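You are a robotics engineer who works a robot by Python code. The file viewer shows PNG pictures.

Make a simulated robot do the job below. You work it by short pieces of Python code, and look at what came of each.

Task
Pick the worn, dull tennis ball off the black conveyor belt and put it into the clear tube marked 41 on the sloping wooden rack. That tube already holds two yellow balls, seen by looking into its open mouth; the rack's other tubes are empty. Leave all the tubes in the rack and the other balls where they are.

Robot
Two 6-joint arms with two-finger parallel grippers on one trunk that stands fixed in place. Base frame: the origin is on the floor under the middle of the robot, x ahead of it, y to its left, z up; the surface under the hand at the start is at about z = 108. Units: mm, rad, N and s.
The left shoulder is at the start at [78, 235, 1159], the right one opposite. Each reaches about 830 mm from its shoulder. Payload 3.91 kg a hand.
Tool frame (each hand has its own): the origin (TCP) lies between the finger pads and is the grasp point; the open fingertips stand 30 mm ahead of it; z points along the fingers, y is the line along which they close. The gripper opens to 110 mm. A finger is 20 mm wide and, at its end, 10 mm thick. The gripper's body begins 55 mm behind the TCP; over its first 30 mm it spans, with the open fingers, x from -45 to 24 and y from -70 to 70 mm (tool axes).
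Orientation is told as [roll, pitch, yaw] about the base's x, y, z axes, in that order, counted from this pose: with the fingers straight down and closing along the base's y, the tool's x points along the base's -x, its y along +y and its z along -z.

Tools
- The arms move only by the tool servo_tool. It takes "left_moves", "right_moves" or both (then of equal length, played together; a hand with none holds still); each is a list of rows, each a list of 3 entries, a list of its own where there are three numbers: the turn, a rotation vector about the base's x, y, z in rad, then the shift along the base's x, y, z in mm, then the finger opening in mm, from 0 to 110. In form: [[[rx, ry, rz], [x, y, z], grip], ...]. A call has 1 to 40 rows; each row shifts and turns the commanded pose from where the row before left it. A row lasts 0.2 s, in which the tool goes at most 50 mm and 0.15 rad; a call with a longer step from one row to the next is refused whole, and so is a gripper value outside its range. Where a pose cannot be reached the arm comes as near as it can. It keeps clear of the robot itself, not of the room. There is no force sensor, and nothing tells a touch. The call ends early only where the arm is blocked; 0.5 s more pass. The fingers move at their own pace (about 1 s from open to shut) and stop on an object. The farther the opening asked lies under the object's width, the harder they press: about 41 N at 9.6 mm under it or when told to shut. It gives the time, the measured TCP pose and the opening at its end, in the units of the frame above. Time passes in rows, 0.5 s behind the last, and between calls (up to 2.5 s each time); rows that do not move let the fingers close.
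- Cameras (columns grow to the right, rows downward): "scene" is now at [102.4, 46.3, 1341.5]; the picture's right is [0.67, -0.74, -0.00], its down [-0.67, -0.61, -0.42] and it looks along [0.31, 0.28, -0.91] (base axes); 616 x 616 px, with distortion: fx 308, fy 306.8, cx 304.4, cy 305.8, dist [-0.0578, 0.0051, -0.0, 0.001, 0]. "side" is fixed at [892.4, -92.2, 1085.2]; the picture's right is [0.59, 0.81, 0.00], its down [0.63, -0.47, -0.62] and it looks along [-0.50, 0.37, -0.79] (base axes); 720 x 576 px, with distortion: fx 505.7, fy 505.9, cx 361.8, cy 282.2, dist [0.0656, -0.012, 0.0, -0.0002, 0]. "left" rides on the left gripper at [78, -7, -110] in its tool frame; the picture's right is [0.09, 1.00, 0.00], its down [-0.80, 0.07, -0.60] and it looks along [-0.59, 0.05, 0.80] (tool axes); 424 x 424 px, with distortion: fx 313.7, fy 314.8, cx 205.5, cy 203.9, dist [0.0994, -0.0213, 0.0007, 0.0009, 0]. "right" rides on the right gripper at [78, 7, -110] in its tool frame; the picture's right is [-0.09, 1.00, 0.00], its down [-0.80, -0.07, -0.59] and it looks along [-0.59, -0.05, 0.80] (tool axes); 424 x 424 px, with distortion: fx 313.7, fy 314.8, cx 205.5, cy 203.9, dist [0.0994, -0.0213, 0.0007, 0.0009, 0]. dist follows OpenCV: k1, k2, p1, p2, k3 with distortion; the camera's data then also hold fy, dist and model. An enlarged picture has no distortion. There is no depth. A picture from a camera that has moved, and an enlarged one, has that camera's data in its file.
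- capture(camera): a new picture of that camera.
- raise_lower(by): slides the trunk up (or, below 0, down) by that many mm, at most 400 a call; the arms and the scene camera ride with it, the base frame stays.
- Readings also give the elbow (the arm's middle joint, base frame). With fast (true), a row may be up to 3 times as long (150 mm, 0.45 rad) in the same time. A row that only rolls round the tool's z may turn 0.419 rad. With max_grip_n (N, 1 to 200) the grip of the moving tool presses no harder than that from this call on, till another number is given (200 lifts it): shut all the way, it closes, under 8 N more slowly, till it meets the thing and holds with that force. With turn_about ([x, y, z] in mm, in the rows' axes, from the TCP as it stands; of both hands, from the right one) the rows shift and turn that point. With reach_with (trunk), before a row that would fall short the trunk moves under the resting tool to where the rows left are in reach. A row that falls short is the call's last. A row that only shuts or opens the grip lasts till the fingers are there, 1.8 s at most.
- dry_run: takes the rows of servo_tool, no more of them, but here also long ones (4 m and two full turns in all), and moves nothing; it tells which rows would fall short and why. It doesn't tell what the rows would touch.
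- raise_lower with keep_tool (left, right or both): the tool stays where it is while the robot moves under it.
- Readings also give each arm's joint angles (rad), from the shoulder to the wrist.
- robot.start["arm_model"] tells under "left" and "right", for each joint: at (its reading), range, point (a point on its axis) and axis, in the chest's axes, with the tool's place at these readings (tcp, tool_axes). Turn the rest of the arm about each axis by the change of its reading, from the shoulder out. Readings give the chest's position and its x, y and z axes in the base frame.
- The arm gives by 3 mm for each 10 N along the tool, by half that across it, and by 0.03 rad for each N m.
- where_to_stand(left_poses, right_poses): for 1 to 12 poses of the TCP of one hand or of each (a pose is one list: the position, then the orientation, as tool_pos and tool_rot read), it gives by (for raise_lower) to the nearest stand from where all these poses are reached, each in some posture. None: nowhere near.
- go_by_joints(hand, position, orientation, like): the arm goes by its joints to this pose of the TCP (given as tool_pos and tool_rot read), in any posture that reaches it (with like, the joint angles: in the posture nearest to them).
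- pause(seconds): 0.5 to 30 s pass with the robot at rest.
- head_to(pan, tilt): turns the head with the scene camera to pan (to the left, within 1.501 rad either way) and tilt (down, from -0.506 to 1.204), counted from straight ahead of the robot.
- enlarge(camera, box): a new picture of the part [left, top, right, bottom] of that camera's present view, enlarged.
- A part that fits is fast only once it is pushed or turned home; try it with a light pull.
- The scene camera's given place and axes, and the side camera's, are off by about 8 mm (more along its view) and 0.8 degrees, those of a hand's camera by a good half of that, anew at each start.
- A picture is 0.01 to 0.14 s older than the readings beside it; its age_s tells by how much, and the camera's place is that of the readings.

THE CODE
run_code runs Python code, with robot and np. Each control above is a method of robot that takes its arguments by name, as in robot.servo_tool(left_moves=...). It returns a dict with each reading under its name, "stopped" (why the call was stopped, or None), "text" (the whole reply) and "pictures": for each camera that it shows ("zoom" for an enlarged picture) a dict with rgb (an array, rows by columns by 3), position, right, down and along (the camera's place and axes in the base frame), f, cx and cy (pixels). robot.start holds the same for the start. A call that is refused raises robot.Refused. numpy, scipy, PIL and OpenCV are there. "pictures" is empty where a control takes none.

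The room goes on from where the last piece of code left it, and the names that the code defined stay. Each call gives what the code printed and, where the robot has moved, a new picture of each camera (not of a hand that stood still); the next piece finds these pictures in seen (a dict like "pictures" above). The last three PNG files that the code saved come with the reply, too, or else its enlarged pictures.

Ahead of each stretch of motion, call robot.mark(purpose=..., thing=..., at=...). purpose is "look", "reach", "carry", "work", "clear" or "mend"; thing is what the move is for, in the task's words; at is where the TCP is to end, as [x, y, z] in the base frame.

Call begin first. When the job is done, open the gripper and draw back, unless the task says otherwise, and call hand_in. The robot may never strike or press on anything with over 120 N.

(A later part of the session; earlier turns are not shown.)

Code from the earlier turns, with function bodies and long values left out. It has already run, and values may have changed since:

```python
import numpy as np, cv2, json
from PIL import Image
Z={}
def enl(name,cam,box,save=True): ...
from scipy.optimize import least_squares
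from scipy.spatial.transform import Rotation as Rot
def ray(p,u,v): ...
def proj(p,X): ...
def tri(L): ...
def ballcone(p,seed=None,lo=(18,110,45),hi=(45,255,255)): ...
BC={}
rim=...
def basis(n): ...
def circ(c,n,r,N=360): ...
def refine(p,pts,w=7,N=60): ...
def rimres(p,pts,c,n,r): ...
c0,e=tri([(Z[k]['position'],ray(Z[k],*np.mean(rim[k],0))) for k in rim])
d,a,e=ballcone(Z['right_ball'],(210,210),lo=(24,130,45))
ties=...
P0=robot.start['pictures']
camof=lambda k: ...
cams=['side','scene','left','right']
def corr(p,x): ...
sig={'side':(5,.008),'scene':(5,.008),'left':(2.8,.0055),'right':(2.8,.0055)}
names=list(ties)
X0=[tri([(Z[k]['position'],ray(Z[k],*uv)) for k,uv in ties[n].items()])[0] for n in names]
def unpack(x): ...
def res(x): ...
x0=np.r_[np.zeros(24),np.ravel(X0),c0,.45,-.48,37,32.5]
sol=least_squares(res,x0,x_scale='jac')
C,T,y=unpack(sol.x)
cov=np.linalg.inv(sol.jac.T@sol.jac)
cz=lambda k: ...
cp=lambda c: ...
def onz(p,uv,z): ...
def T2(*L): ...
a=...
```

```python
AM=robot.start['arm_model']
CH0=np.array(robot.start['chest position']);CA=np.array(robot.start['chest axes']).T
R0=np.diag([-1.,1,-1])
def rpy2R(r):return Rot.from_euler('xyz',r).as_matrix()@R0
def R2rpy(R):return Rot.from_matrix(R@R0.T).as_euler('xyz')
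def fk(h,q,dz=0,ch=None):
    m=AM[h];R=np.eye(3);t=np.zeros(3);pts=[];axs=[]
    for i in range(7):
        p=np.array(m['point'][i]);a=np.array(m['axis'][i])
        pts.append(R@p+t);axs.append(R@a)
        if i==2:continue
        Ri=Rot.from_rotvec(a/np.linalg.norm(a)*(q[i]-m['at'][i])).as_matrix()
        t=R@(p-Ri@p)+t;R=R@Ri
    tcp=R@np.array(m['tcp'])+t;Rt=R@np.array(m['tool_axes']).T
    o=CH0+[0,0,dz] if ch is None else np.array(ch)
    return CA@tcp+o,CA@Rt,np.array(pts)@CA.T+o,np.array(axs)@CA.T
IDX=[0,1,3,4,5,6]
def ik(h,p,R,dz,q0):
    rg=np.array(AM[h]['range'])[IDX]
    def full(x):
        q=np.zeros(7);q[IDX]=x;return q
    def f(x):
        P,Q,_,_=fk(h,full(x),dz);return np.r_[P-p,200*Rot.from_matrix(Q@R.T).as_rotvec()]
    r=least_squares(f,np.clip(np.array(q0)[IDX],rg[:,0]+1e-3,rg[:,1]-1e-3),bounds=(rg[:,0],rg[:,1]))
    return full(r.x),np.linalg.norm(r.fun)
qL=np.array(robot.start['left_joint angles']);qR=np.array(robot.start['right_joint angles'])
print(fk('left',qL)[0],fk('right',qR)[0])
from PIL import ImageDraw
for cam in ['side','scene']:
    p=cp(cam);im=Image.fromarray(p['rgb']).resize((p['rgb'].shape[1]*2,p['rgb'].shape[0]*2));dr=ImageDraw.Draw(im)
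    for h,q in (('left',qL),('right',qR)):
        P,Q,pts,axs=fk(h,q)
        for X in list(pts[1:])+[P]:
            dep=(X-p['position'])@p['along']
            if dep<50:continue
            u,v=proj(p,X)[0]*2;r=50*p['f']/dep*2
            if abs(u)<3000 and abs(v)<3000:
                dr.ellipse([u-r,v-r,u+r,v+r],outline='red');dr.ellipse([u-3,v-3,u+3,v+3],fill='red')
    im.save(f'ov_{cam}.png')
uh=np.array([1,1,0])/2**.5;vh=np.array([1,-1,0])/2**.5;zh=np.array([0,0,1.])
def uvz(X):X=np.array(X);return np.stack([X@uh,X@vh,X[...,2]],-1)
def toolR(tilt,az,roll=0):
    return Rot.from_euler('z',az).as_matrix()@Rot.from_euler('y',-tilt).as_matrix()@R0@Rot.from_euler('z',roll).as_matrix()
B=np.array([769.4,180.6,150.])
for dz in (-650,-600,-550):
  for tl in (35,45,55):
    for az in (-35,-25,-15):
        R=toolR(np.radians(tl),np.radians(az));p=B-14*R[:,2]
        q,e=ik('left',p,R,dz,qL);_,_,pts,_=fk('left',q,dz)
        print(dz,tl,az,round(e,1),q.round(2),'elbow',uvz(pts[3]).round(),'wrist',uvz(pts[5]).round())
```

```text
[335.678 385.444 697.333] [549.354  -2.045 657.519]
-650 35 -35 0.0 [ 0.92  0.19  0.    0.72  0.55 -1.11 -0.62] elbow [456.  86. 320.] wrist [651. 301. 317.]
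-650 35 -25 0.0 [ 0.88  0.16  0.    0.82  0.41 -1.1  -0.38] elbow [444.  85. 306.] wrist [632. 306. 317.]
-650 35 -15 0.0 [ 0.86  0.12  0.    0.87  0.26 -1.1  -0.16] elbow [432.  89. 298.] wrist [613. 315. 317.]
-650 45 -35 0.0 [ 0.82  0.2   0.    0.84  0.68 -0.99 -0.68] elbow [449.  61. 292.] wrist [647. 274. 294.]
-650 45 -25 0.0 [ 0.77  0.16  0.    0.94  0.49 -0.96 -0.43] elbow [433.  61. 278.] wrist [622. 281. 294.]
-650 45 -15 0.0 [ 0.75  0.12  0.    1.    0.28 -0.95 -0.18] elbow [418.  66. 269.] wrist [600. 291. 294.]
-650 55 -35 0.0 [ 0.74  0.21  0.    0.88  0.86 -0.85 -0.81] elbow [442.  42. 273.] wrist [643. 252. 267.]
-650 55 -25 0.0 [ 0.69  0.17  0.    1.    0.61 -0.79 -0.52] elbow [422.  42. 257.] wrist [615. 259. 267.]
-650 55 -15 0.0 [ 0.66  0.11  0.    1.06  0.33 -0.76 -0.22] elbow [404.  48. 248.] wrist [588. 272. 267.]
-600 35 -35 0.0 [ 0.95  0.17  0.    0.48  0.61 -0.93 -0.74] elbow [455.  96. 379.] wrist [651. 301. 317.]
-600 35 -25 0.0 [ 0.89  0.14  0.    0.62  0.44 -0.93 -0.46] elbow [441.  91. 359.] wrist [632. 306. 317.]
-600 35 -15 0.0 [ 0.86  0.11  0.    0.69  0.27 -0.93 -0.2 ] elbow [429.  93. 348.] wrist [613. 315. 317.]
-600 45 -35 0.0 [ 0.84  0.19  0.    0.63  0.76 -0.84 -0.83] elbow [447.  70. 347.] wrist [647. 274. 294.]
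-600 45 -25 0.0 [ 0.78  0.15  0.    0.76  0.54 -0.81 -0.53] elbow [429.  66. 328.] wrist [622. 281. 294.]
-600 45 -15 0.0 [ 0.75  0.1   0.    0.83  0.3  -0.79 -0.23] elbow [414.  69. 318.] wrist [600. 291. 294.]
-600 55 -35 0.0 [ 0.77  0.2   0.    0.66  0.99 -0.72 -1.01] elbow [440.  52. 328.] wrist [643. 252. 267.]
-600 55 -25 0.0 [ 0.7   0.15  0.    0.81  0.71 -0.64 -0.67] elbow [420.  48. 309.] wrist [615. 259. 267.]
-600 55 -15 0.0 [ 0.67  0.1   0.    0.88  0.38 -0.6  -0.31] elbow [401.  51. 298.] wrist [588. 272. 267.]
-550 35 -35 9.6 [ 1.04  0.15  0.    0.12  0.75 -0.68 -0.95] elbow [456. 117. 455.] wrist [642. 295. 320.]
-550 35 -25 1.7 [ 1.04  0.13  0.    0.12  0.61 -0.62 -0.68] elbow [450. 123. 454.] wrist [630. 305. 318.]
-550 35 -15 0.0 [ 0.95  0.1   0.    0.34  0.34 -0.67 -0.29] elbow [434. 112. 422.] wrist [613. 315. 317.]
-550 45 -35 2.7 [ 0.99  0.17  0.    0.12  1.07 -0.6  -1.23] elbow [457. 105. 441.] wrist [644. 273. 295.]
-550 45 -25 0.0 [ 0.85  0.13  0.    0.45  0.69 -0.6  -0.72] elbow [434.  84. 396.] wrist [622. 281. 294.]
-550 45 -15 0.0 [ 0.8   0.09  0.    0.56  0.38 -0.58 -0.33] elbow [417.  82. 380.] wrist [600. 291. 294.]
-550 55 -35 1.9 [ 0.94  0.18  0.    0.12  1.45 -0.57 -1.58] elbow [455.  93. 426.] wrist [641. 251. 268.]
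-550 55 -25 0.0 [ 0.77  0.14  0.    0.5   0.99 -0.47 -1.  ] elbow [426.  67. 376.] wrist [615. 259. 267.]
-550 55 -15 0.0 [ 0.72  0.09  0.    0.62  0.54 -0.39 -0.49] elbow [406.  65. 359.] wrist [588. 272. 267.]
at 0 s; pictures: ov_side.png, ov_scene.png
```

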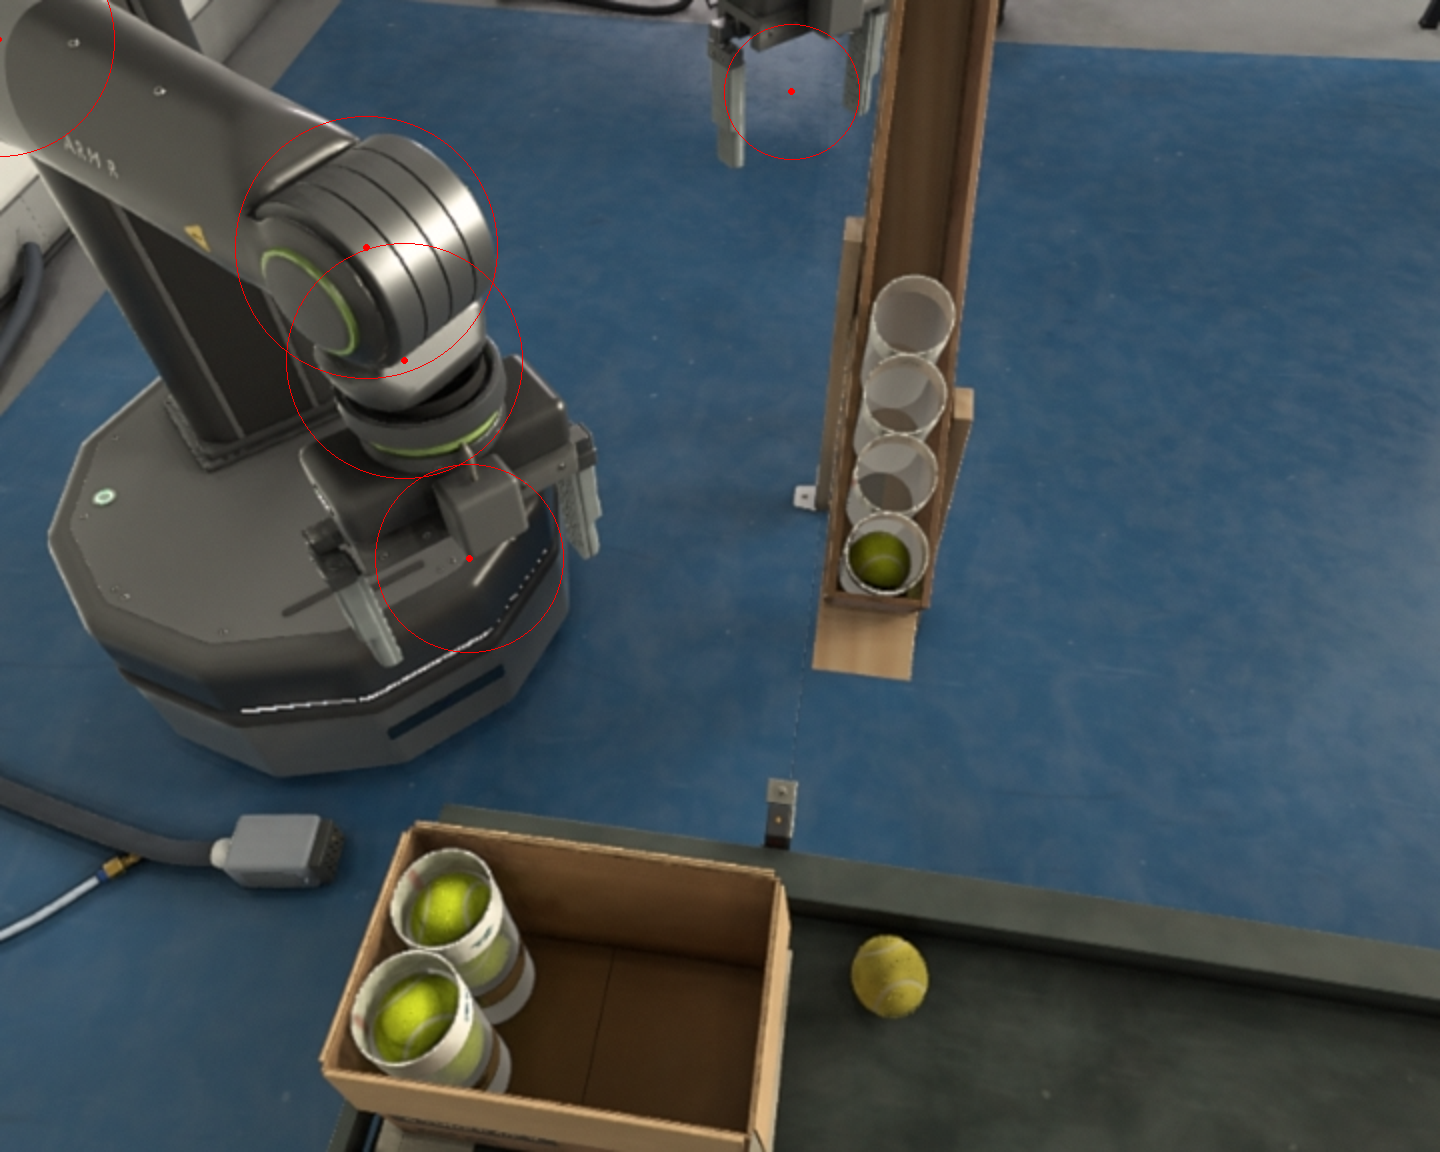

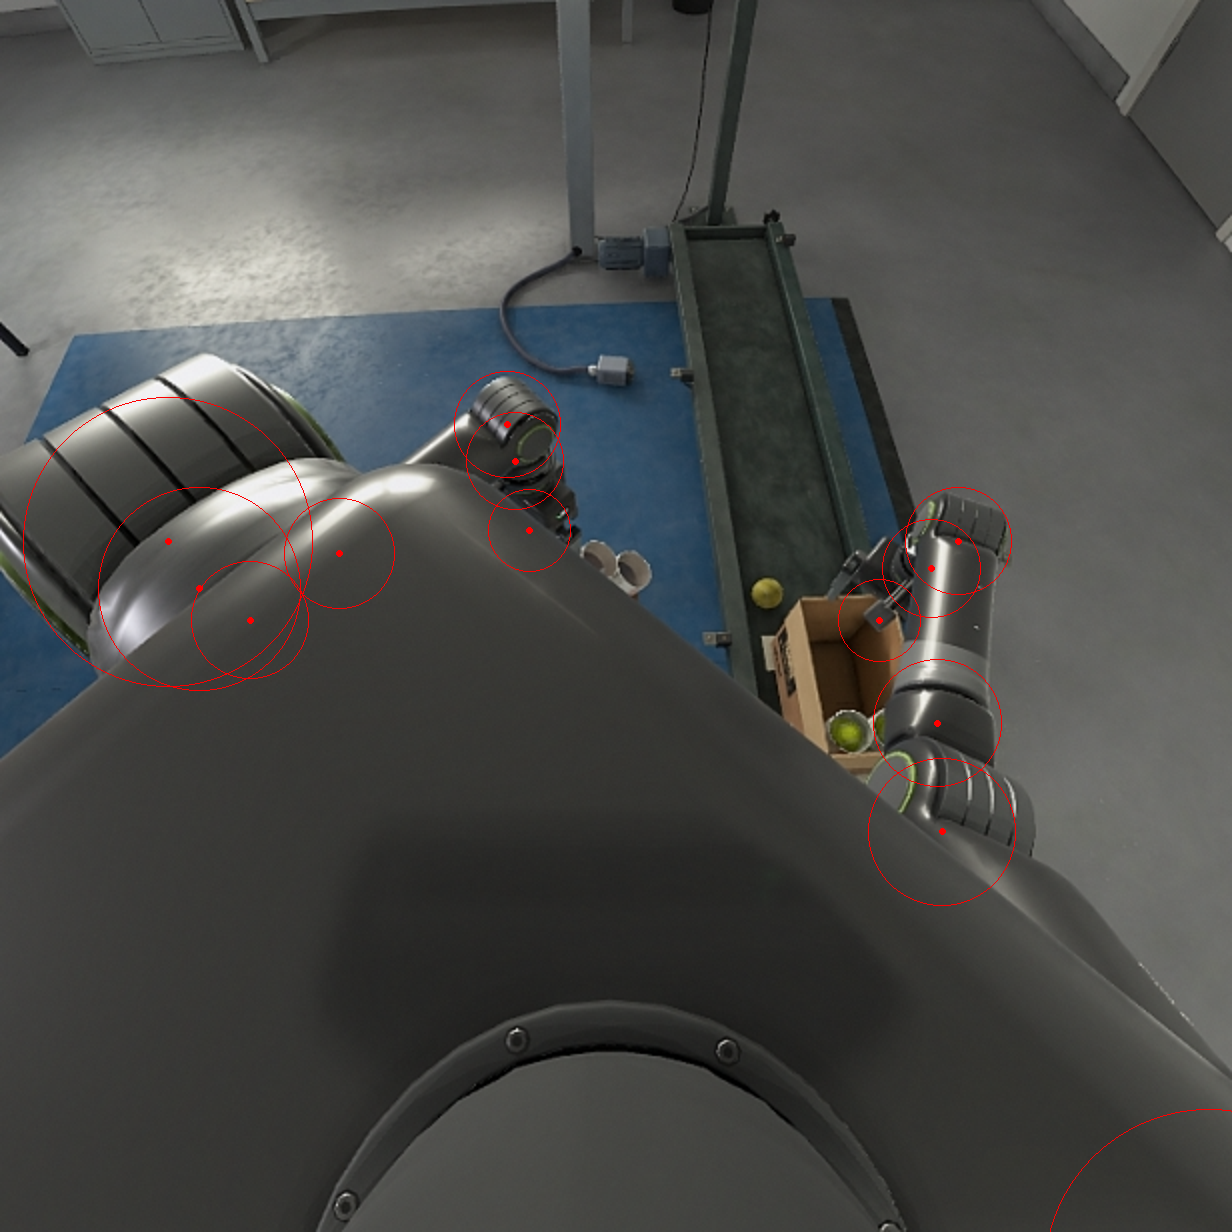

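```python
enl('side_g','side',[130,150,320,340])
enl('scene_g','scene',[400,240,520,360])
def boxpts(lo,hi):
    return np.array([[x,y,z] for x in(lo[0],hi[0]) for y in(lo[1],hi[1]) for z in(lo[2],hi[2])],float)
ED=[(0,1),(2,3),(4,5),(6,7),(0,2),(1,3),(4,6),(5,7),(0,4),(1,5),(2,6),(3,7)]
pR=np.array(robot.start['right_tool_pos']);RR=rpy2R(robot.start['right_tool_rot'])
for k in('side_g','scene_g'):
    p=cz(k);im=Image.fromarray(p['rgb']).resize((p['rgb'].shape[1]*2,p['rgb'].shape[0]*2));dr=ImageDraw.Draw(im)
    for lo,hi,col in [((-24,-70,-110),(24,70,-55),'red'),((-10,55,-55),(10,65,30),'yellow'),((-10,-65,-55),(10,-55,30),'yellow'),((65,-13,-140),(105,27,-100),'cyan')]:
        U=proj(p,pR+boxpts(lo,hi)@RR.T)*2
        for a,b in ED:dr.line([*U[a],*U[b]],fill=col)
    im.save(k+'.png')
print('end flap corner',uvz(T2((cz('side_box'),(383,425)),(cz('scene_ball'),(443,440)))[0]),T2((cz('side_box'),(383,425)),(cz('scene_ball'),(443,440)))[1])
print('long flap corner',uvz(T2((cz('right_ball'),(68,110)),(cz('scene_ball'),(412,487)))[0]),T2((cz('right_ball'),(68,110)),(cz('scene_ball'),(412,487)))[1])
print('end flap top',uvz(T2((cz('side_box'),(368,329)),(cz('scene_ball'),(525,345)),(cz('right_ball'),(111,291)))[0]))
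print('base',[[onz(cp('side'),uv,z).round() for uv in [(30,270),(85,330),(180,335),(250,312),(283,265)]] for z in (200,250,300)])
```

```text
end flap corner [579.898 421.082 253.8  ] [0.4 0.4]
long flap corner [561.513 406.657 260.8  ] [0.1 0.1]
end flap top [571.413 420.234 336.6  ]
base [[array([-112., -250.,  200.]), array([ 113., -208.,  200.]), array([237., -62., 200.]), array([271.,  78., 200.]), array([202., 199., 200.])], [array([ -55., -241.,  250.]), array([ 157., -201.,  250.]), array([274., -64., 250.]), array([307.,  68., 250.]), array([242., 183., 250.])], [array([   2., -232.,  300.]), array([ 202., -194.,  300.]), array([312., -65., 300.]), array([342.,  59., 300.]), array([281., 167., 300.])]]
at 0 s; pictures: side_g.png, scene_g.png
```

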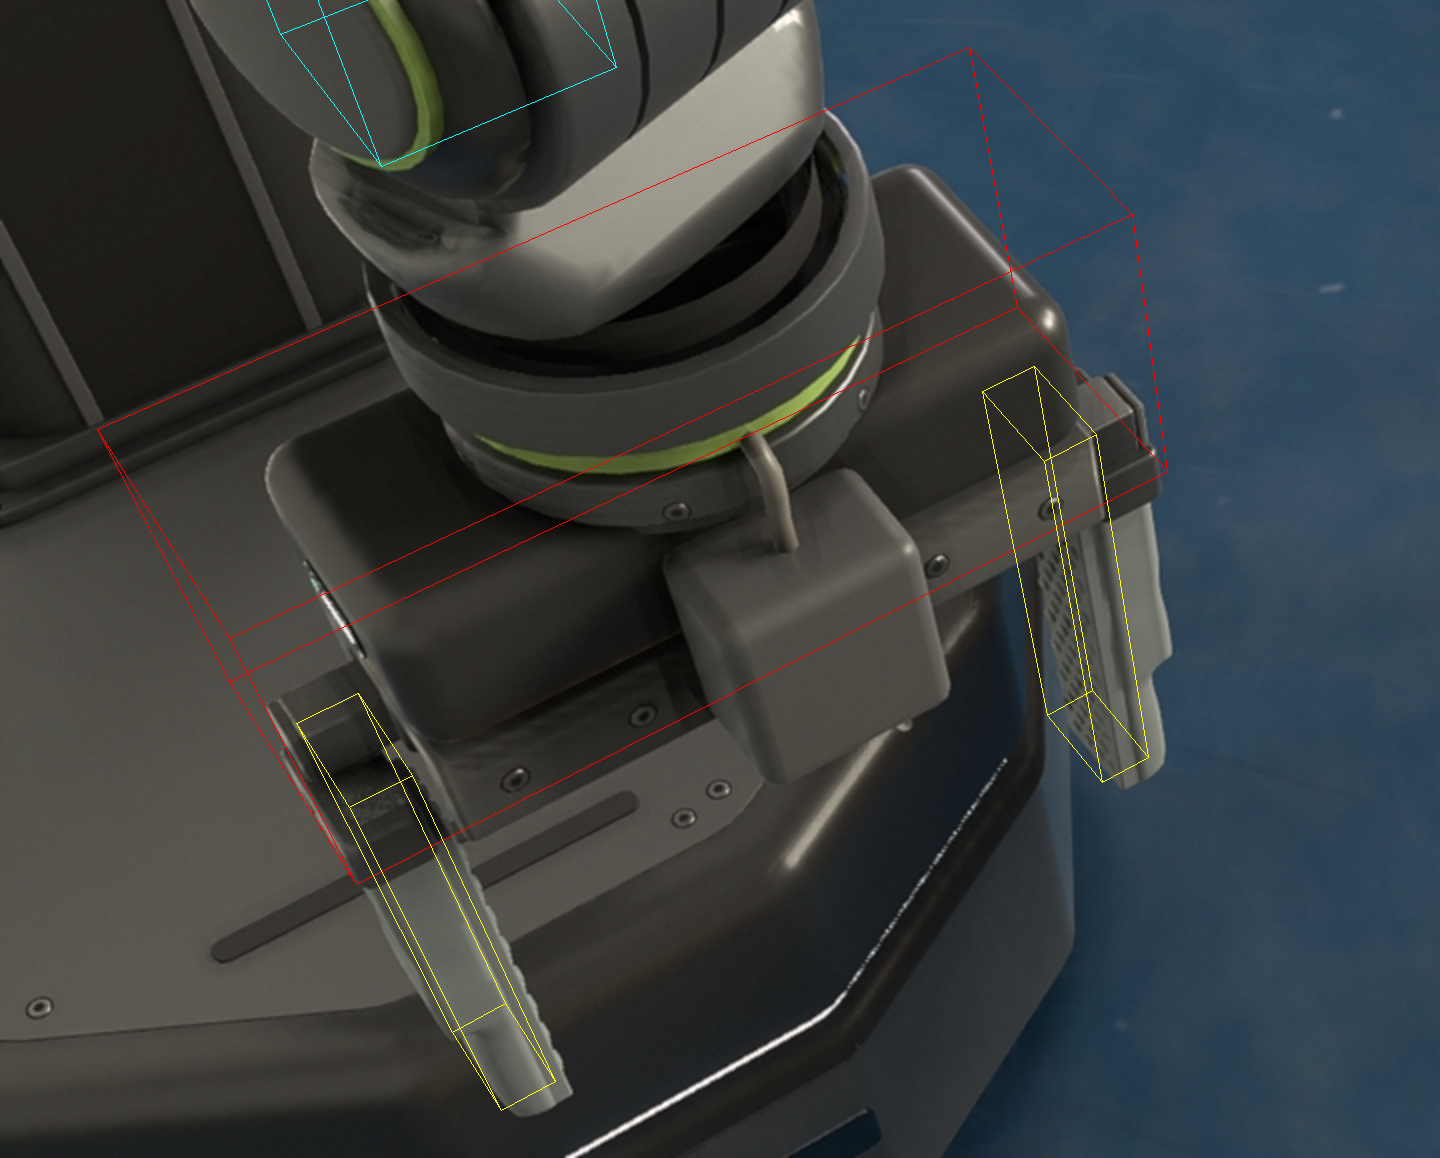

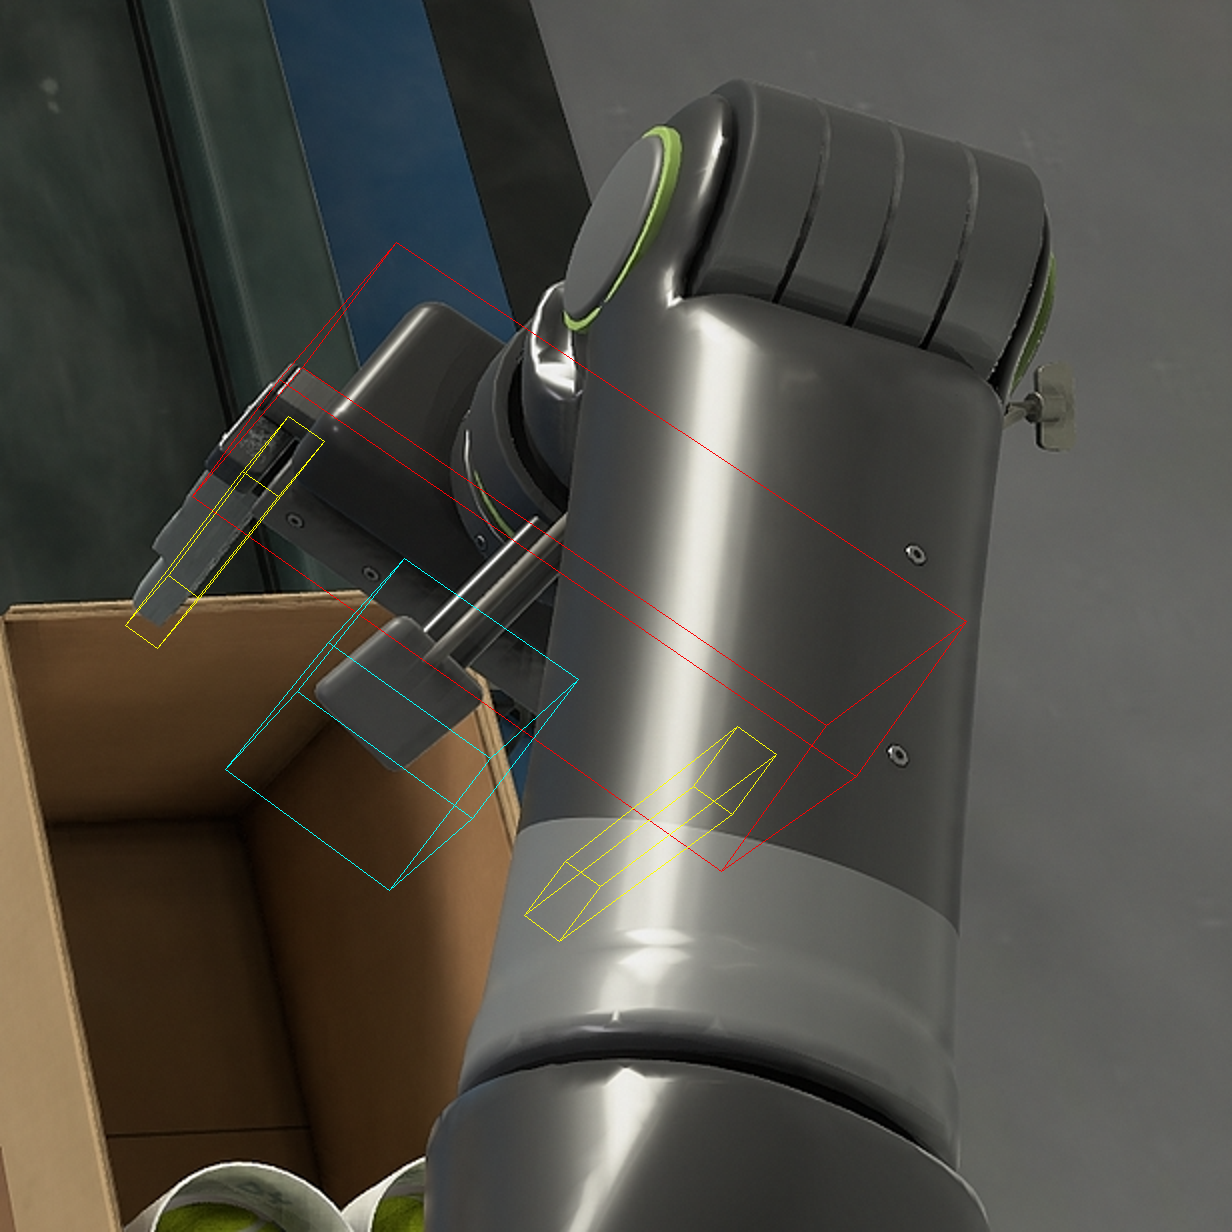

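```python
M=np.array([526.9,362.8,364.]);AX=np.array([.388,-.392,.834]);AX/=np.linalg.norm(AX)
UP=np.cross(AX,uh);UP*=np.sign(UP[2]);UP/=np.linalg.norm(UP)
def sdbox(P,lo,hi):
    lo=np.array(lo,float);hi=np.array(hi,float);q=np.abs(P-(lo+hi)/2)-(hi-lo)/2
    return np.linalg.norm(np.maximum(q,0),axis=1)+np.minimum(q.max(1),0)
def sdf(X):
    P=uvz(X);o={}
    o['box']=sdbox(P,(272,406,0),(580,595,342))
    o['rail']=sdbox(P,(250,316,0),(2000,365,158))
    o['belt']=sdbox(P,(250,316,0),(2000,700,120))
    o['sensor']=sdbox(P,(547,257,0),(575,320,189))
    L=np.stack([(X-M)@uh,(X-M)@UP,(X-M)@AX],1)
    o['rack']=np.minimum(sdbox(L,(-50,-52,-240),(50,1200,-48)),sdbox(P,(555,-150,0),(700,70,320)))
    d=[]
    for i in range(4):
        q=np.stack([np.hypot(L[:,0],L[:,1]-73.6*i)-37,np.abs(L[:,2]+100)-100],1)
        d.append(np.linalg.norm(np.maximum(q,0),axis=1)+np.minimum(q.max(1),0))
    o['tubes']=np.min(d,0)
    o['base']=np.maximum(np.hypot(X[:,0],X[:,1])-310,X[:,2]-215)
    o['floor']=X[:,2]-60
    return o
def grid(lo,hi,s=10):
    a=[np.linspace(l,h,max(2,int((h-l)/s)+1)) for l,h in zip(lo,hi)]
    return np.stack(np.meshgrid(*a),-1).reshape(-1,3)
def handpts(g,h='left'):
    w=g/2;cy=-7 if h=='left' else 7
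    return np.vstack([grid((-10,w,-60),(10,w+10,30)),grid((-10,-w-10,-60),(10,-w,30)),grid((-14,w,-72),(14,w+16,0)),grid((-14,-w-16,-72),(14,-w,0)),
      grid((-24,-59,-102),(24,59,-55)),grid((-47,-17,-100),(-24,17,-60)),grid((68,cy-16,-138),(104,cy+16,-100))])
def clear(h,q,dz,g=110,P=None,Q=None):
    P1,Q1,pts,_=fk(h,q,dz)
    if P is None:P,Q=P1,Q1
    Hs=P+handpts(g,h)@Q.T
    seg=lambda a,b,n=10:np.linspace(a,b,n)
    A=np.vstack([seg(pts[1],pts[3]),[pts[3]],seg(pts[3],pts[4]),seg(pts[4],pts[5]),[pts[5]],seg(pts[5],P-100*Q[:,2])])
    r=np.r_[[62]*10,68,[50]*10,[41]*10,53,[38]*10]
    a=sdf(A);b=sdf(Hs)
    return {k:(round((a[k]-r).min()),round(b[k].min())) for k in a}
def brief(c,lim=70):return {k:v for k,v in c.items() if min(v)<lim}
out=[]
for dz in (-640,-600):
 for tl in (25,30,35,40):
  for az in (-35,-25,-15):
   for ro in (-20,0,20):
        R=toolR(np.radians(tl),np.radians(az),np.radians(ro));p=B-14*R[:,2]
        q,e=ik('left',p,R,dz,[.9,.15,0,.7,.4,-1,-.4])
        if e>.5:continue
        c=clear('left',q,dz,95)
        sc=min(min(v) for k,v in c.items() if k not in('belt','floor'))
        out.append((sc,dz,tl,az,ro,q.round(2),brief(c)))
for o in sorted(out,key=lambda o:-o[0])[:25]:print(o)
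```

```text
(19, -640, 25, -35, 0, array([ 1.08,  0.17,  0.  ,  0.43,  0.46, -1.13, -0.62]), {'box': (53, 25), 'rail': (57, 19), 'belt': (95, 11), 'sensor': (82, 53), 'rack': (43, 136), 'tubes': (39, 150)})
(18, -640, 25, -35, 20, array([ 1.08,  0.17,  0.  ,  0.43,  0.46, -1.13, -0.97]), {'box': (53, 24), 'rail': (57, 18), 'belt': (95, 3), 'sensor': (82, 52), 'rack': (43, 134), 'tubes': (39, 149), 'floor': (155, 63)})
(18, -640, 25, -25, 20, array([ 1.03,  0.15,  0.  ,  0.55,  0.35, -1.14, -0.73]), {'box': (41, 18), 'rail': (58, 28), 'belt': (95, 3), 'sensor': (77, 54), 'rack': (43, 136), 'tubes': (48, 150), 'floor': (155, 63)})
(18, -640, 30, -25, 20, array([ 0.94,  0.15,  0.  ,  0.69,  0.38, -1.12, -0.73]), {'box': (46, 18), 'rail': (53, 25), 'belt': (91, 2), 'sensor': (69, 46), 'rack': (31, 135), 'tubes': (50, 151), 'floor': (151, 62)})
(18, -640, 35, -25, 20, array([ 0.88,  0.15,  0.  ,  0.78,  0.41, -1.07, -0.74]), {'box': (48, 18), 'rail': (47, 21), 'belt': (85, 0), 'sensor': (61, 38), 'rack': (27, 136), 'tubes': (53, 153), 'base': (62, 363), 'floor': (145, 60)})
(18, -600, 25, -25, 20, array([ 1.11,  0.13,  0.  ,  0.23,  0.4 , -0.92, -0.82]), {'box': (41, 18), 'rail': (58, 28), 'belt': (95, 3), 'sensor': (77, 54), 'tubes': (57, 150), 'floor': (155, 63)})
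(18, -600, 30, -25, 20, array([ 0.97,  0.14,  0.  ,  0.5 ,  0.41, -0.96, -0.8 ]), {'box': (46, 18), 'rail': (53, 25), 'belt': (91, 2), 'sensor': (69, 46), 'rack': (48, 135), 'tubes': (47, 151), 'floor': (151, 62)})
(18, -600, 35, -25, 20, array([ 0.89,  0.14,  0.  ,  0.62,  0.44, -0.93, -0.81]), {'box': (48, 18), 'rail': (47, 21), 'belt': (85, 0), 'sensor': (61, 38), 'rack': (38, 136), 'tubes': (49, 153), 'floor': (145, 60)})
(17, -640, 30, -35, 0, array([ 0.99,  0.18,  0.  ,  0.58,  0.5 , -1.12, -0.62]), {'box': (56, 25), 'rail': (53, 17), 'belt': (91, 11), 'sensor': (75, 49), 'rack': (25, 135), 'tubes': (36, 151)})
(17, -640, 40, -25, 20, array([ 0.82,  0.16,  0.  ,  0.86,  0.45, -1.01, -0.76]), {'box': (51, 18), 'rail': (41, 17), 'belt': (79, -1), 'sensor': (53, 29), 'rack': (26, 140), 'tubes': (56, 157), 'base': (48, 360), 'floor': (139, 59)})
(17, -600, 30, -35, 0, array([ 1.05,  0.16,  0.  ,  0.32,  0.56, -0.93, -0.73]), {'box': (56, 25), 'rail': (53, 17), 'belt': (91, 11), 'sensor': (75, 49), 'rack': (53, 135), 'tubes': (38, 151)})
(17, -600, 40, -25, 20, array([ 0.83,  0.14,  0.  ,  0.7 ,  0.48, -0.88, -0.83]), {'box': (51, 18), 'rail': (41, 17), 'belt': (79, -1), 'sensor': (53, 29), 'rack': (31, 140), 'tubes': (50, 157), 'base': (64, 360), 'floor': (139, 59)})
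(16, -600, 35, -35, 0, array([ 0.95,  0.17,  0.  ,  0.48,  0.61, -0.93, -0.74]), {'box': (59, 25), 'rail': (47, 16), 'belt': (85, 11), 'sensor': (68, 47), 'rack': (33, 138), 'tubes': (33, 154)})
(15, -640, 30, -35, 20, array([ 0.99,  0.18,  0.  ,  0.58,  0.5 , -1.12, -0.97]), {'box': (56, 24), 'rail': (53, 15), 'belt': (91, 2), 'sensor': (75, 47), 'rack': (25, 134), 'tubes': (36, 150), 'floor': (151, 62)})
(15, -640, 35, -35, 0, array([ 0.92,  0.19,  0.  ,  0.68,  0.56, -1.08, -0.64]), {'box': (59, 25), 'rail': (47, 16), 'belt': (85, 11), 'sensor': (68, 47), 'rack': (15, 138), 'tubes': (37, 154)})
(15, -600, 30, -35, 20, array([ 1.05,  0.16,  0.  ,  0.32,  0.56, -0.93, -1.08]), {'box': (56, 24), 'rail': (53, 15), 'belt': (91, 2), 'sensor': (75, 47), 'rack': (53, 134), 'tubes': (38, 150), 'floor': (151, 62)})
(13, -640, 25, -15, 20, array([ 1.  ,  0.12,  0.  ,  0.61,  0.25, -1.15, -0.51]), {'box': (28, 13), 'rail': (58, 22), 'belt': (95, 3), 'sensor': (73, 42), 'rack': (49, 140), 'tubes': (59, 151), 'floor': (155, 63)})
(13, -600, 25, -15, 20, array([ 1.05,  0.11,  0.  ,  0.38,  0.27, -0.97, -0.55]), {'box': (28, 13), 'rail': (58, 22), 'belt': (95, 3), 'sensor': (73, 42), 'tubes': (62, 151), 'floor': (155, 63)})
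(12, -600, 40, -35, 0, array([ 0.89,  0.18,  0.  ,  0.57,  0.67, -0.9 , -0.77]), {'box': (62, 25), 'rail': (41, 12), 'belt': (79, 11), 'sensor': (62, 41), 'rack': (22, 142), 'tubes': (33, 158)})
(11, -640, 25, -25, 0, array([ 1.03,  0.15,  0.  ,  0.55,  0.35, -1.14, -0.38]), {'box': (41, 19), 'rail': (58, 11), 'belt': (95, 11), 'sensor': (77, 33), 'rack': (43, 141), 'tubes': (48, 153)})
(11, -640, 30, -15, 20, array([ 0.92,  0.12,  0.  ,  0.74,  0.25, -1.12, -0.51]), {'box': (35, 11), 'rail': (53, 21), 'belt': (91, 2), 'sensor': (64, 35), 'rack': (42, 139), 'tubes': (64, 153), 'floor': (151, 62)})
(11, -640, 35, -35, 20, array([ 0.92,  0.19,  0.  ,  0.68,  0.56, -1.08, -0.99]), {'box': (59, 24), 'rail': (47, 11), 'belt': (85, 0), 'sensor': (68, 41), 'rack': (15, 136), 'tubes': (37, 153), 'floor': (145, 60)})
(11, -640, 40, -35, 0, array([ 0.87,  0.19,  0.  ,  0.75,  0.62, -1.03, -0.67]), {'box': (62, 25), 'rail': (41, 12), 'belt': (79, 11), 'sensor': (62, 41), 'rack': (11, 142), 'tubes': (38, 158), 'base': (61, 355)})
(11, -600, 25, -25, 0, array([ 1.11,  0.13,  0.  ,  0.23,  0.4 , -0.92, -0.47]), {'box': (41, 19), 'rail': (58, 11), 'belt': (95, 11), 'sensor': (77, 33), 'tubes': (57, 153)})
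(11, -600, 30, -15, 20, array([ 0.94,  0.11,  0.  ,  0.57,  0.26, -0.97, -0.54]), {'box': (35, 11), 'rail': (53, 21), 'belt': (91, 2), 'sensor': (64, 35), 'rack': (55, 139), 'tubes': (60, 153), 'floor': (151, 62)})
at 0 s; pictures: none, as the robot has not moved
```

```python
RG=toolR(np.radians(30),np.radians(-30),np.radians(5));PG=B-14*RG[:,2]
print('grasp',PG,R2rpy(RG))
pL=np.array(robot.start['left_tool_pos']);RL=rpy2R(robot.start['left_tool_rot'])
def ease(n,a=.25):
    t=(np.arange(n)+.5)/n;w=np.minimum(1,np.minimum(t,1-t)/a)**.7
    return np.r_[0,np.cumsum(w)/w.sum()]
def path(pts,Ra,Rb,n,a=.25,rs=None):
    from scipy.special import comb
    pts=np.array(pts,float);k=len(pts)-1;t=np.linspace(0,1,400)
    Bz=sum(comb(k,i)*((1-t)**(k-i)*t**i)[:,None]*pts[i] for i in range(k+1))
    L=np.r_[0,np.cumsum(np.linalg.norm(np.diff(Bz,axis=0),axis=1))];L/=max(L[-1],1e-9)
    s=ease(n,a);P=np.stack([np.interp(s,L,Bz[:,j]) for j in range(3)],1)
    rv=Rot.from_matrix(Rb@Ra.T).as_rotvec()
    sr=s if rs is None else rs(s)
    return [(P[i],Rot.from_rotvec(rv*sr[i]).as_matrix()@Ra) for i in range(n+1)]
def rows(W,g):
    g=np.broadcast_to(g,(len(W)-1,))
    return [[Rot.from_matrix(W[i+1][1]@W[i][1].T).as_rotvec().tolist(),(W[i+1][0]-W[i][0]).tolist(),float(g[i])] for i in range(len(W)-1)]
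def chk(h,W,dzs,q,g=110,step=1,lim=70):
    dzs=np.broadcast_to(dzs,(len(W),))
    for i,((p,R),dz) in enumerate(zip(W,dzs)):
        q,e=ik(h,p,R,dz,q)
        if i%step==0 or i==len(W)-1:print(h,p.round(),round(dz),'e',round(e,1),q.round(2),fk(h,q,dz)[2][3].round(),brief(clear(h,q,dz,g),lim))
    return q
PL1=np.array([718,208,725.]);PR1=np.array([600,-110,700.]);RR1=toolR(np.radians(45),0)
WL=path([pL,PL1],RL,RG,13);WR=path([pR,PR1],RR,RR1,13)
q=chk('left',WL,0,qL,step=4)
q=chk('left',[(PL1+[0,0,d],RG) for d in np.linspace(0,-400,3)],np.linspace(0,-400,3),q,95)
q=chk('left',[(PL1+[0,0,-400],RG)]*4,np.linspace(-400,-610,4),q,95)
q=chk('left',path([PL1+[0,0,-400],PG-60*RG[:,2]+[0,0,20],PG],RG,RG,8),-610,q,95)
q=chk('right',WR,0,qR,step=4)
q=chk('right',[(PR1,RR1)]*5,np.linspace(0,-400,5),q)
q=chk('right',[(PR1+[0,0,d],RR1) for d in np.linspace(0,-210,3)],np.linspace(-400,-610,3),q,lim=150)
rl=rows(WL,np.linspace(110,95,13));rr=rows(WR,110)
print(max(np.linalg.norm(r[1]) for r in rl))
print(robot.dry_run(left_moves=rl,right_moves=rr)['text'])
print(robot.where_to_stand(left_poses=[list(PG)+list(R2rpy(RG))])['text'])
```

```text
grasp [763.338 184.1   162.124] [ 0.05  -0.521 -0.624]
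left [340. 386. 699.] 0 e 0.0 [-0.13  0.55  0.    1.91  0.55 -1.73  0.14] [ 52. 417. 860.] {}
left [438. 340. 706.] 0 e 0.0 [ 0.08  0.39  0.    1.77  0.43 -1.7  -0.05] [128. 368. 838.] {}
left [584. 271. 716.] 0 e 0.0 [ 0.39  0.24  0.    1.4   0.36 -1.46 -0.32] [238. 309. 853.] {}
left [708. 213. 724.] 0 e 0.0 [ 0.73  0.17  0.    0.83  0.44 -1.1  -0.61] [338. 269. 917.] {}
left [718. 208. 725.] 0 e 0.0 [ 0.77  0.17  0.    0.76  0.46 -1.05 -0.64] [348. 265. 926.] {}
left [718. 208. 725.] 0 e 0.0 [ 0.77  0.17  0.    0.76  0.46 -1.05 -0.64] [348. 265. 926.] {}
left [718. 208. 525.] -200 e 0.0 [ 0.77  0.17  0.    0.76  0.46 -1.05 -0.64] [348. 265. 726.] {}
left [718. 208. 325.] -400 e 0.0 [ 0.77  0.17  0.    0.76  0.46 -1.05 -0.64] [348. 265. 526.] {'box': (94, 26)}
left [718. 208. 325.] -400 e 0.0 [ 0.77  0.17  0.    0.76  0.46 -1.05 -0.64] [348. 265. 526.] {'box': (94, 26)}
left [718. 208. 325.] -470 e 0.0 [ 0.76  0.19  0.    1.    0.44 -1.28 -0.55] [347. 274. 457.] {'box': (94, 26)}
left [718. 208. 325.] -540 e 0.0 [ 0.81  0.22  0.    1.15  0.45 -1.46 -0.47] [360. 281. 402.] {'box': (94, 26), 'rack': (63, 110), 'tubes': (44, 73)}
left [718. 208. 325.] -610 e 0.0 [ 0.89  0.26  0.    1.23  0.48 -1.61 -0.41] [378. 288. 359.] {'box': (94, 26), 'rack': (24, 110), 'tubes': (20, 73)}
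left [718. 208. 325.] -610 e 0.0 [ 0.89  0.26  0.    1.23  0.48 -1.61 -0.41] [378. 288. 359.] {'box': (94, 26), 'rack': (24, 110), 'tubes': (20, 73)}
left [720. 207. 315.] -610 e 0.0 [ 0.89  0.25  0.    1.21  0.48 -1.59 -0.42] [377. 286. 356.] {'box': (88, 25), 'rack': (26, 106), 'tubes': (20, 71)}
left [725. 205. 294.] -610 e 0.0 [ 0.87  0.24  0.    1.16  0.46 -1.53 -0.44] [374. 281. 351.] {'box': (76, 22), 'rack': (29, 100), 'tubes': (21, 66)}
left [731. 202. 268.] -610 e 0.0 [ 0.87  0.22  0.    1.08  0.45 -1.45 -0.47] [372. 276. 347.] {'box': (67, 21), 'rack': (31, 94), 'tubes': (24, 71)}
left [738. 198. 243.] -610 e 0.0 [ 0.87  0.2   0.    1.    0.44 -1.37 -0.5 ] [372. 270. 346.] {'box': (62, 21), 'rail': (133, 57), 'rack': (32, 93), 'tubes': (28, 85)}
left [745. 194. 217.] -610 e 0.0 [ 0.88  0.19  0.    0.89  0.43 -1.28 -0.53] [375. 263. 349.] {'box': (58, 21), 'rail': (108, 37), 'belt': (146, 64), 'rack': (32, 100), 'tubes': (33, 104)}
left [753. 190. 192.] -610 e 0.0 [ 0.91  0.17  0.    0.75  0.44 -1.17 -0.57] [381. 256. 356.] {'box': (55, 21), 'rail': (82, 28), 'belt': (120, 38), 'sensor': (85, 56), 'rack': (34, 114), 'tubes': (37, 125)}
left [760. 186. 172.] -610 e 0.0 [ 0.95  0.16  0.    0.59  0.45 -1.06 -0.62] [389. 249. 368.] {'box': (52, 21), 'rail': (62, 20), 'belt': (100, 18), 'sensor': (75, 47), 'rack': (38, 128), 'tubes': (40, 143)}
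left [763. 184. 162.] -610 e 0.0 [ 0.98  0.15  0.    0.5   0.47 -1.   -0.64] [395. 245. 377.] {'box': (51, 22), 'rail': (53, 18), 'belt': (91, 9), 'sensor': (72, 45), 'rack': (41, 136), 'tubes': (41, 151), 'floor': (151, 69)}
right [552.  -2. 660.] 0 e 0.0 [ 0.66 -0.31  0.    0.81 -0.21 -1.46  0.36] [ 287. -107.  901.] {}
right [565. -30. 670.] 0 e 0.0 [ 0.51 -0.32  0.    1.07 -0.31 -1.38  0.28] [ 249. -112.  874.] {}
right [583. -72. 686.] 0 e 0.0 [ 0.35 -0.3   0.    1.3  -0.36 -1.15  0.18] [ 205. -124.  849.] {}
right [ 599. -107.  699.] 0 e 0.0 [ 0.25 -0.26  0.    1.4  -0.34 -0.88  0.14] [ 179. -143.  835.] {}
right [ 600. -110.  700.] 0 e 0.0 [ 0.24 -0.25  0.    1.4  -0.33 -0.86  0.13] [ 177. -144.  834.] {}
right [ 600. -110.  700.] 0 e 0.0 [ 0.24 -0.25  0.    1.4  -0.33 -0.86  0.13] [ 177. -144.  834.] {}
right [ 600. -110.  700.] -100 e 0.0 [ 0.29 -0.3   0.    1.68 -0.33 -1.17  0.04] [ 190. -128.  743.] {}
right [ 600. -110.  700.] -200 e 0.0 [ 0.44 -0.31  0.    1.86 -0.35 -1.48  0.01] [ 232. -120.  662.] {}
right [ 600. -110.  700.] -300 e 0.0 [ 0.67 -0.25  0.    1.95 -0.33 -1.79  0.03] [ 295. -126.  599.] {}
right [ 600. -110.  700.] -400 e 9.6 [ 0.91 -0.17  0.    1.95 -0.28 -2.01  0.09] [ 358. -139.  556.] {}
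right [ 600. -110.  700.] -400 e 9.6 [ 0.91 -0.17  0.    1.95 -0.28 -2.01  0.09] [ 358. -139.  556.] {}
right [ 600. -110.  595.] -505 e 9.6 [ 0.91 -0.17  0.    1.95 -0.28 -2.01  0.09] [ 358. -139.  451.] {'box': (101, 221)}
right [ 600. -110.  490.] -610 e 9.6 [ 0.91 -0.17  0.    1.95 -0.28 -2.01  0.09] [ 358. -139.  346.] {'box': (61, 116), 'rail': (143, 318), 'base': (63, 263)}
40.42293169848633
right hand would fall short: row 2, 3, 4, 5, 6, 7, 8, 9, 10, 11, 12, 13 (row 2: the arm would meet the robot's body; short by 7.0 mm and 0.052 rad; the last pose is in reach with the trunk moved by 100.0 mm; with reach_with the robot looks for a place from which the rows are in reach)
by: None
at 0 s; pictures: scene, side
```

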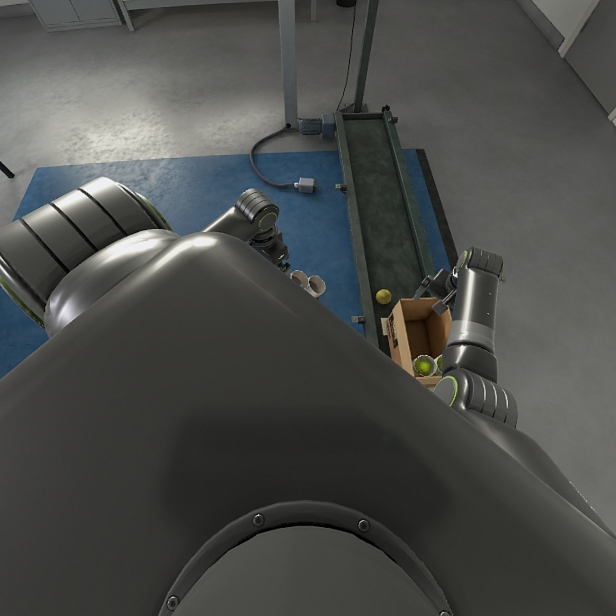

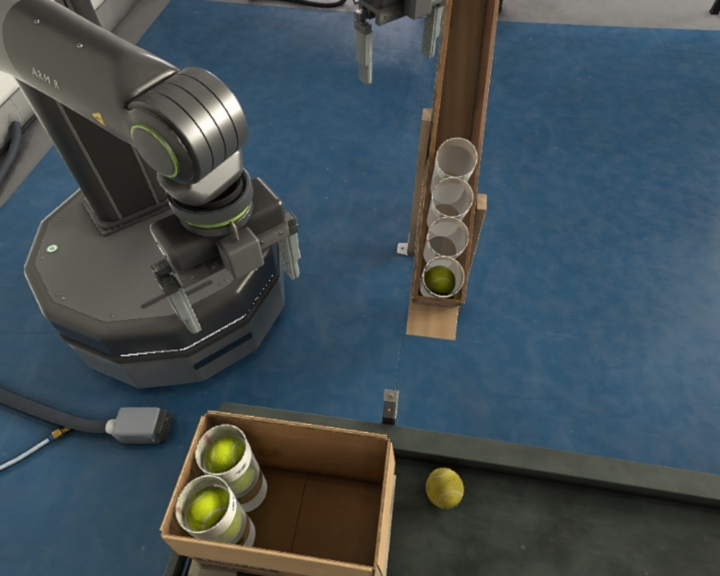

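```python
for tl in (30,35,40,45,55):
    o=[]
    for az in (-35,-30,-25,-15,0):
        R=toolR(np.radians(tl),np.radians(az),0);p=B-14*R[:,2]
        r=robot.where_to_stand(left_poses=[[*map(float,p),*map(float,R2rpy(R))]])
        o.append((az,r.get('by')))
    print(tl,o)
print(r)
```

```text
30 [(-35, None), (-30, None), (-25, None), (-15, None), (0, None)]
35 [(-35, None), (-30, None), (-25, None), (-15, None), (0, None)]
40 [(-35, None), (-30, None), (-25, None), (-15, None), (0, None)]
45 [(-35, None), (-30, None), (-25, None), (-15, None), (0, None)]
55 [(-35, None), (-30, None), (-25, None), (-15, -600.0), (0, -600.0)]
{'stopped': None, 'text': 'by: -600.0', 'by': -600.0, 'pictures': {}}
at 0 s; pictures: scene, side
```

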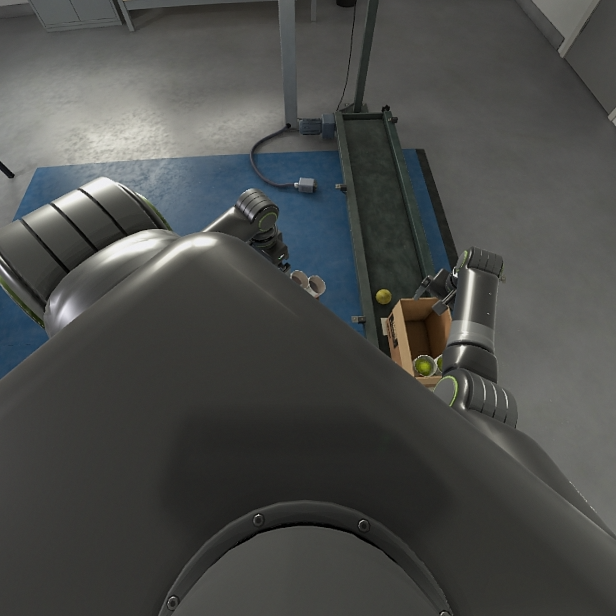

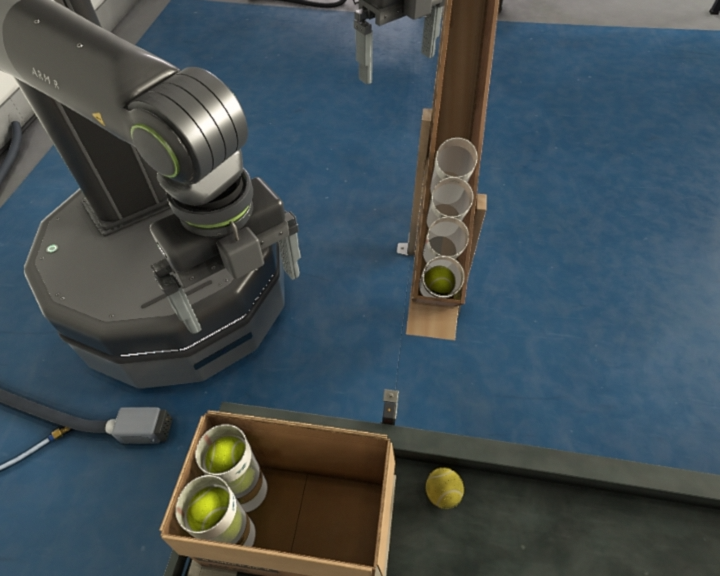

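```python
for dz in (-570,-590,-610,-630,-650):
    W=path([pL,PG+[0,0,-dz]],RL,RG,14)
    print(dz,robot.dry_run(left_moves=rows(W,95))['text'])
for PR1,tl,az in [((620,-200,690),55,0),((640,-180,700),55,0),((650,-160,700),55,0),((620,-230,680),50,0)]:
    PR1=np.array(PR1,float);RR1=toolR(np.radians(tl),np.radians(az))
    WR=path([pR,pR+[30,-90,10],PR1],RR,RR1,13,rs=lambda s:s**1.3)
    print(PR1,robot.dry_run(right_moves=rows(WR,110))['text'])
    q=chk('right',WR,0,qR,step=4)
    q=chk('right',[(PR1,RR1)]*5,np.linspace(0,-400,5),q,step=2)
    q=chk('right',[(PR1+[0,0,d],RR1) for d in np.linspace(0,-210,3)],np.linspace(-400,-610,3),q,lim=150,step=5)
    print(robot.dry_run(right_moves=rows(WR,110)+[[[0,0,0],[0,0,50],110]]*8)['text'])
```

```text
-570 every row is in reach
-590 every row is in reach
-610 every row is in reach
-630 every row is in reach
-650 every row is in reach
[ 620. -200.  690.] every row is in reach
right [552.  -2. 660.] 0 e 0.0 [ 0.66 -0.31  0.    0.81 -0.21 -1.46  0.36] [ 287. -107.  901.] {}
right [570. -53. 666.] 0 e 0.0 [ 0.53 -0.26  0.    1.05 -0.24 -1.41  0.26] [ 259. -130.  873.] {}
right [ 596. -130.  678.] 0 e 0.0 [ 0.34 -0.17  0.    1.32 -0.22 -1.11  0.14] [ 210. -169.  839.] {}
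right [ 618. -195.  689.] 0 e 0.0 [ 0.22 -0.05  0.    1.36 -0.13 -0.65  0.11] [ 177. -214.  822.] {}
right [ 620. -200.  690.] 0 e 0.0 [ 0.22 -0.04  0.    1.35 -0.12 -0.61  0.11] [ 175. -218.  821.] {}
right [ 620. -200.  690.] 0 e 0.0 [ 0.22 -0.04  0.    1.35 -0.12 -0.61  0.11] [ 175. -218.  821.] {}
right [ 620. -200.  690.] -200 e 0.0 [ 0.36 -0.01  0.    1.88 -0.08 -1.27  0.08] [ 223. -223.  638.] {}
right [ 620. -200.  690.] -400 e 0.0 [ 0.8   0.15  0.    2.03  0.05 -1.86  0.2 ] [ 356. -256.  535.] {}
right [ 620. -200.  690.] -400 e 0.0 [ 0.8   0.15  0.    2.03  0.05 -1.86  0.2 ] [ 356. -256.  535.] {}
right [ 620. -200.  480.] -610 e 0.0 [ 0.8   0.15  0.    2.03  0.05 -1.86  0.2 ] [ 356. -256.  325.] {'box': (117, 113), 'base': (61, 237)}
every row is in reach
[ 640. -180.  700.] every row is in reach
right [552.  -2. 660.] 0 e 0.0 [ 0.66 -0.31  0.    0.81 -0.21 -1.46  0.36] [ 287. -107.  901.] {}
right [571. -51. 667.] 0 e 0.0 [ 0.53 -0.27  0.    1.04 -0.24 -1.41  0.26] [ 260. -129.  875.] {}
right [ 604. -120.  682.] 0 e 0.0 [ 0.37 -0.18  0.    1.28 -0.24 -1.11  0.16] [ 219. -164.  843.] {}
right [ 637. -176.  699.] 0 e 0.0 [ 0.28 -0.08  0.    1.31 -0.18 -0.66  0.15] [ 196. -203.  829.] {}
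right [ 640. -180.  700.] 0 e 0.0 [ 0.28 -0.07  0.    1.3  -0.18 -0.62  0.15] [ 195. -206.  828.] {}
right [ 640. -180.  700.] 0 e 0.0 [ 0.28 -0.07  0.    1.3  -0.18 -0.62  0.15] [ 195. -206.  828.] {}
right [ 640. -180.  700.] -200 e 0.0 [ 0.43 -0.05  0.    1.81 -0.12 -1.27  0.09] [ 244. -206.  648.] {}
right [ 640. -180.  700.] -400 e 0.0 [ 0.86  0.1   0.    1.94 -0.01 -1.83  0.19] [ 368. -233.  548.] {}
right [ 640. -180.  700.] -400 e 0.0 [ 0.86  0.1   0.    1.94 -0.01 -1.83  0.19] [ 368. -233.  548.] {}
right [ 640. -180.  490.] -610 e 0.0 [ 0.86  0.1   0.    1.94 -0.01 -1.83  0.19] [ 368. -233.  338.] {'box': (99, 123), 'base': (58, 247)}
every row is in reach
[ 650. -160.  700.] every row is in reach
right [552.  -2. 660.] 0 e 0.0 [ 0.66 -0.31  0.    0.81 -0.21 -1.46  0.36] [ 287. -107.  901.] {}
right [571. -48. 667.] 0 e 0.0 [ 0.54 -0.27  0.    1.03 -0.25 -1.41  0.27] [ 261. -127.  875.] {}
right [ 608. -110.  682.] 0 e 0.0 [ 0.38 -0.2   0.    1.25 -0.26 -1.1   0.17] [ 223. -158.  846.] {}
right [ 647. -157.  699.] 0 e 0.0 [ 0.32 -0.11  0.    1.25 -0.24 -0.65  0.19] [ 207. -191.  834.] {}
right [ 650. -160.  700.] 0 e 0.0 [ 0.32 -0.1   0.    1.25 -0.24 -0.6   0.19] [ 207. -193.  833.] {}
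right [ 650. -160.  700.] 0 e 0.0 [ 0.32 -0.1   0.    1.25 -0.24 -0.6   0.19] [ 207. -193.  833.] {}
right [ 650. -160.  700.] -200 e 0.0 [ 0.46 -0.1   0.    1.76 -0.18 -1.25  0.09] [ 250. -187.  654.] {}
right [ 650. -160.  700.] -400 e 0.0 [ 0.88  0.03  0.    1.89 -0.08 -1.8   0.17] [ 370. -210.  551.] {}
right [ 650. -160.  700.] -400 e 0.0 [ 0.88  0.03  0.    1.89 -0.08 -1.8   0.17] [ 370. -210.  551.] {}
right [ 650. -160.  490.] -610 e 0.0 [ 0.88  0.03  0.    1.89 -0.08 -1.8   0.17] [ 370. -210.  341.] {'box': (84, 121), 'base': (58, 247)}
every row is in reach
[ 620. -230.  680.] every row is in reach
right [552.  -2. 660.] 0 e 0.0 [ 0.66 -0.31  0.    0.81 -0.21 -1.46  0.36] [ 287. -107.  901.] {}
right [571. -60. 666.] 0 e 0.0 [ 0.54 -0.25  0.    1.04 -0.22 -1.43  0.25] [ 263. -135.  874.] {}
right [ 597. -148.  674.] 0 e 0.0 [ 0.36 -0.12  0.    1.3  -0.16 -1.16  0.13] [ 219. -185.  840.] {}
right [ 618. -224.  680.] 0 e 0.0 [ 0.25  0.02  0.    1.34 -0.03 -0.73  0.08] [ 187. -239.  824.] {}
right [ 620. -230.  680.] 0 e 0.0 [ 0.24  0.04  0.    1.33 -0.02 -0.69  0.08] [ 185. -244.  824.] {}
right [ 620. -230.  680.] 0 e 0.0 [ 0.24  0.04  0.    1.33 -0.02 -0.69  0.08] [ 185. -244.  824.] {}
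right [ 620. -230.  680.] -200 e 0.0 [ 0.38  0.1   0.    1.85  0.03 -1.35  0.11] [ 233. -261.  643.] {}
right [ 620. -230.  680.] -400 e 0.0 [ 0.8   0.27  0.    1.99  0.2  -1.9   0.26] [ 358. -298.  545.] {}
right [ 620. -230.  680.] -400 e 0.0 [ 0.8   0.27  0.    1.99  0.2  -1.9   0.26] [ 358. -298.  545.] {}
right [ 620. -230.  470.] -610 e 0.0 [ 0.8   0.27  0.    1.99  0.2  -1.9   0.26] [ 358. -298.  335.] {'box': (143, 101), 'base': (82, 240)}
every row is in reach
at 0 s; pictures: scene, side
```

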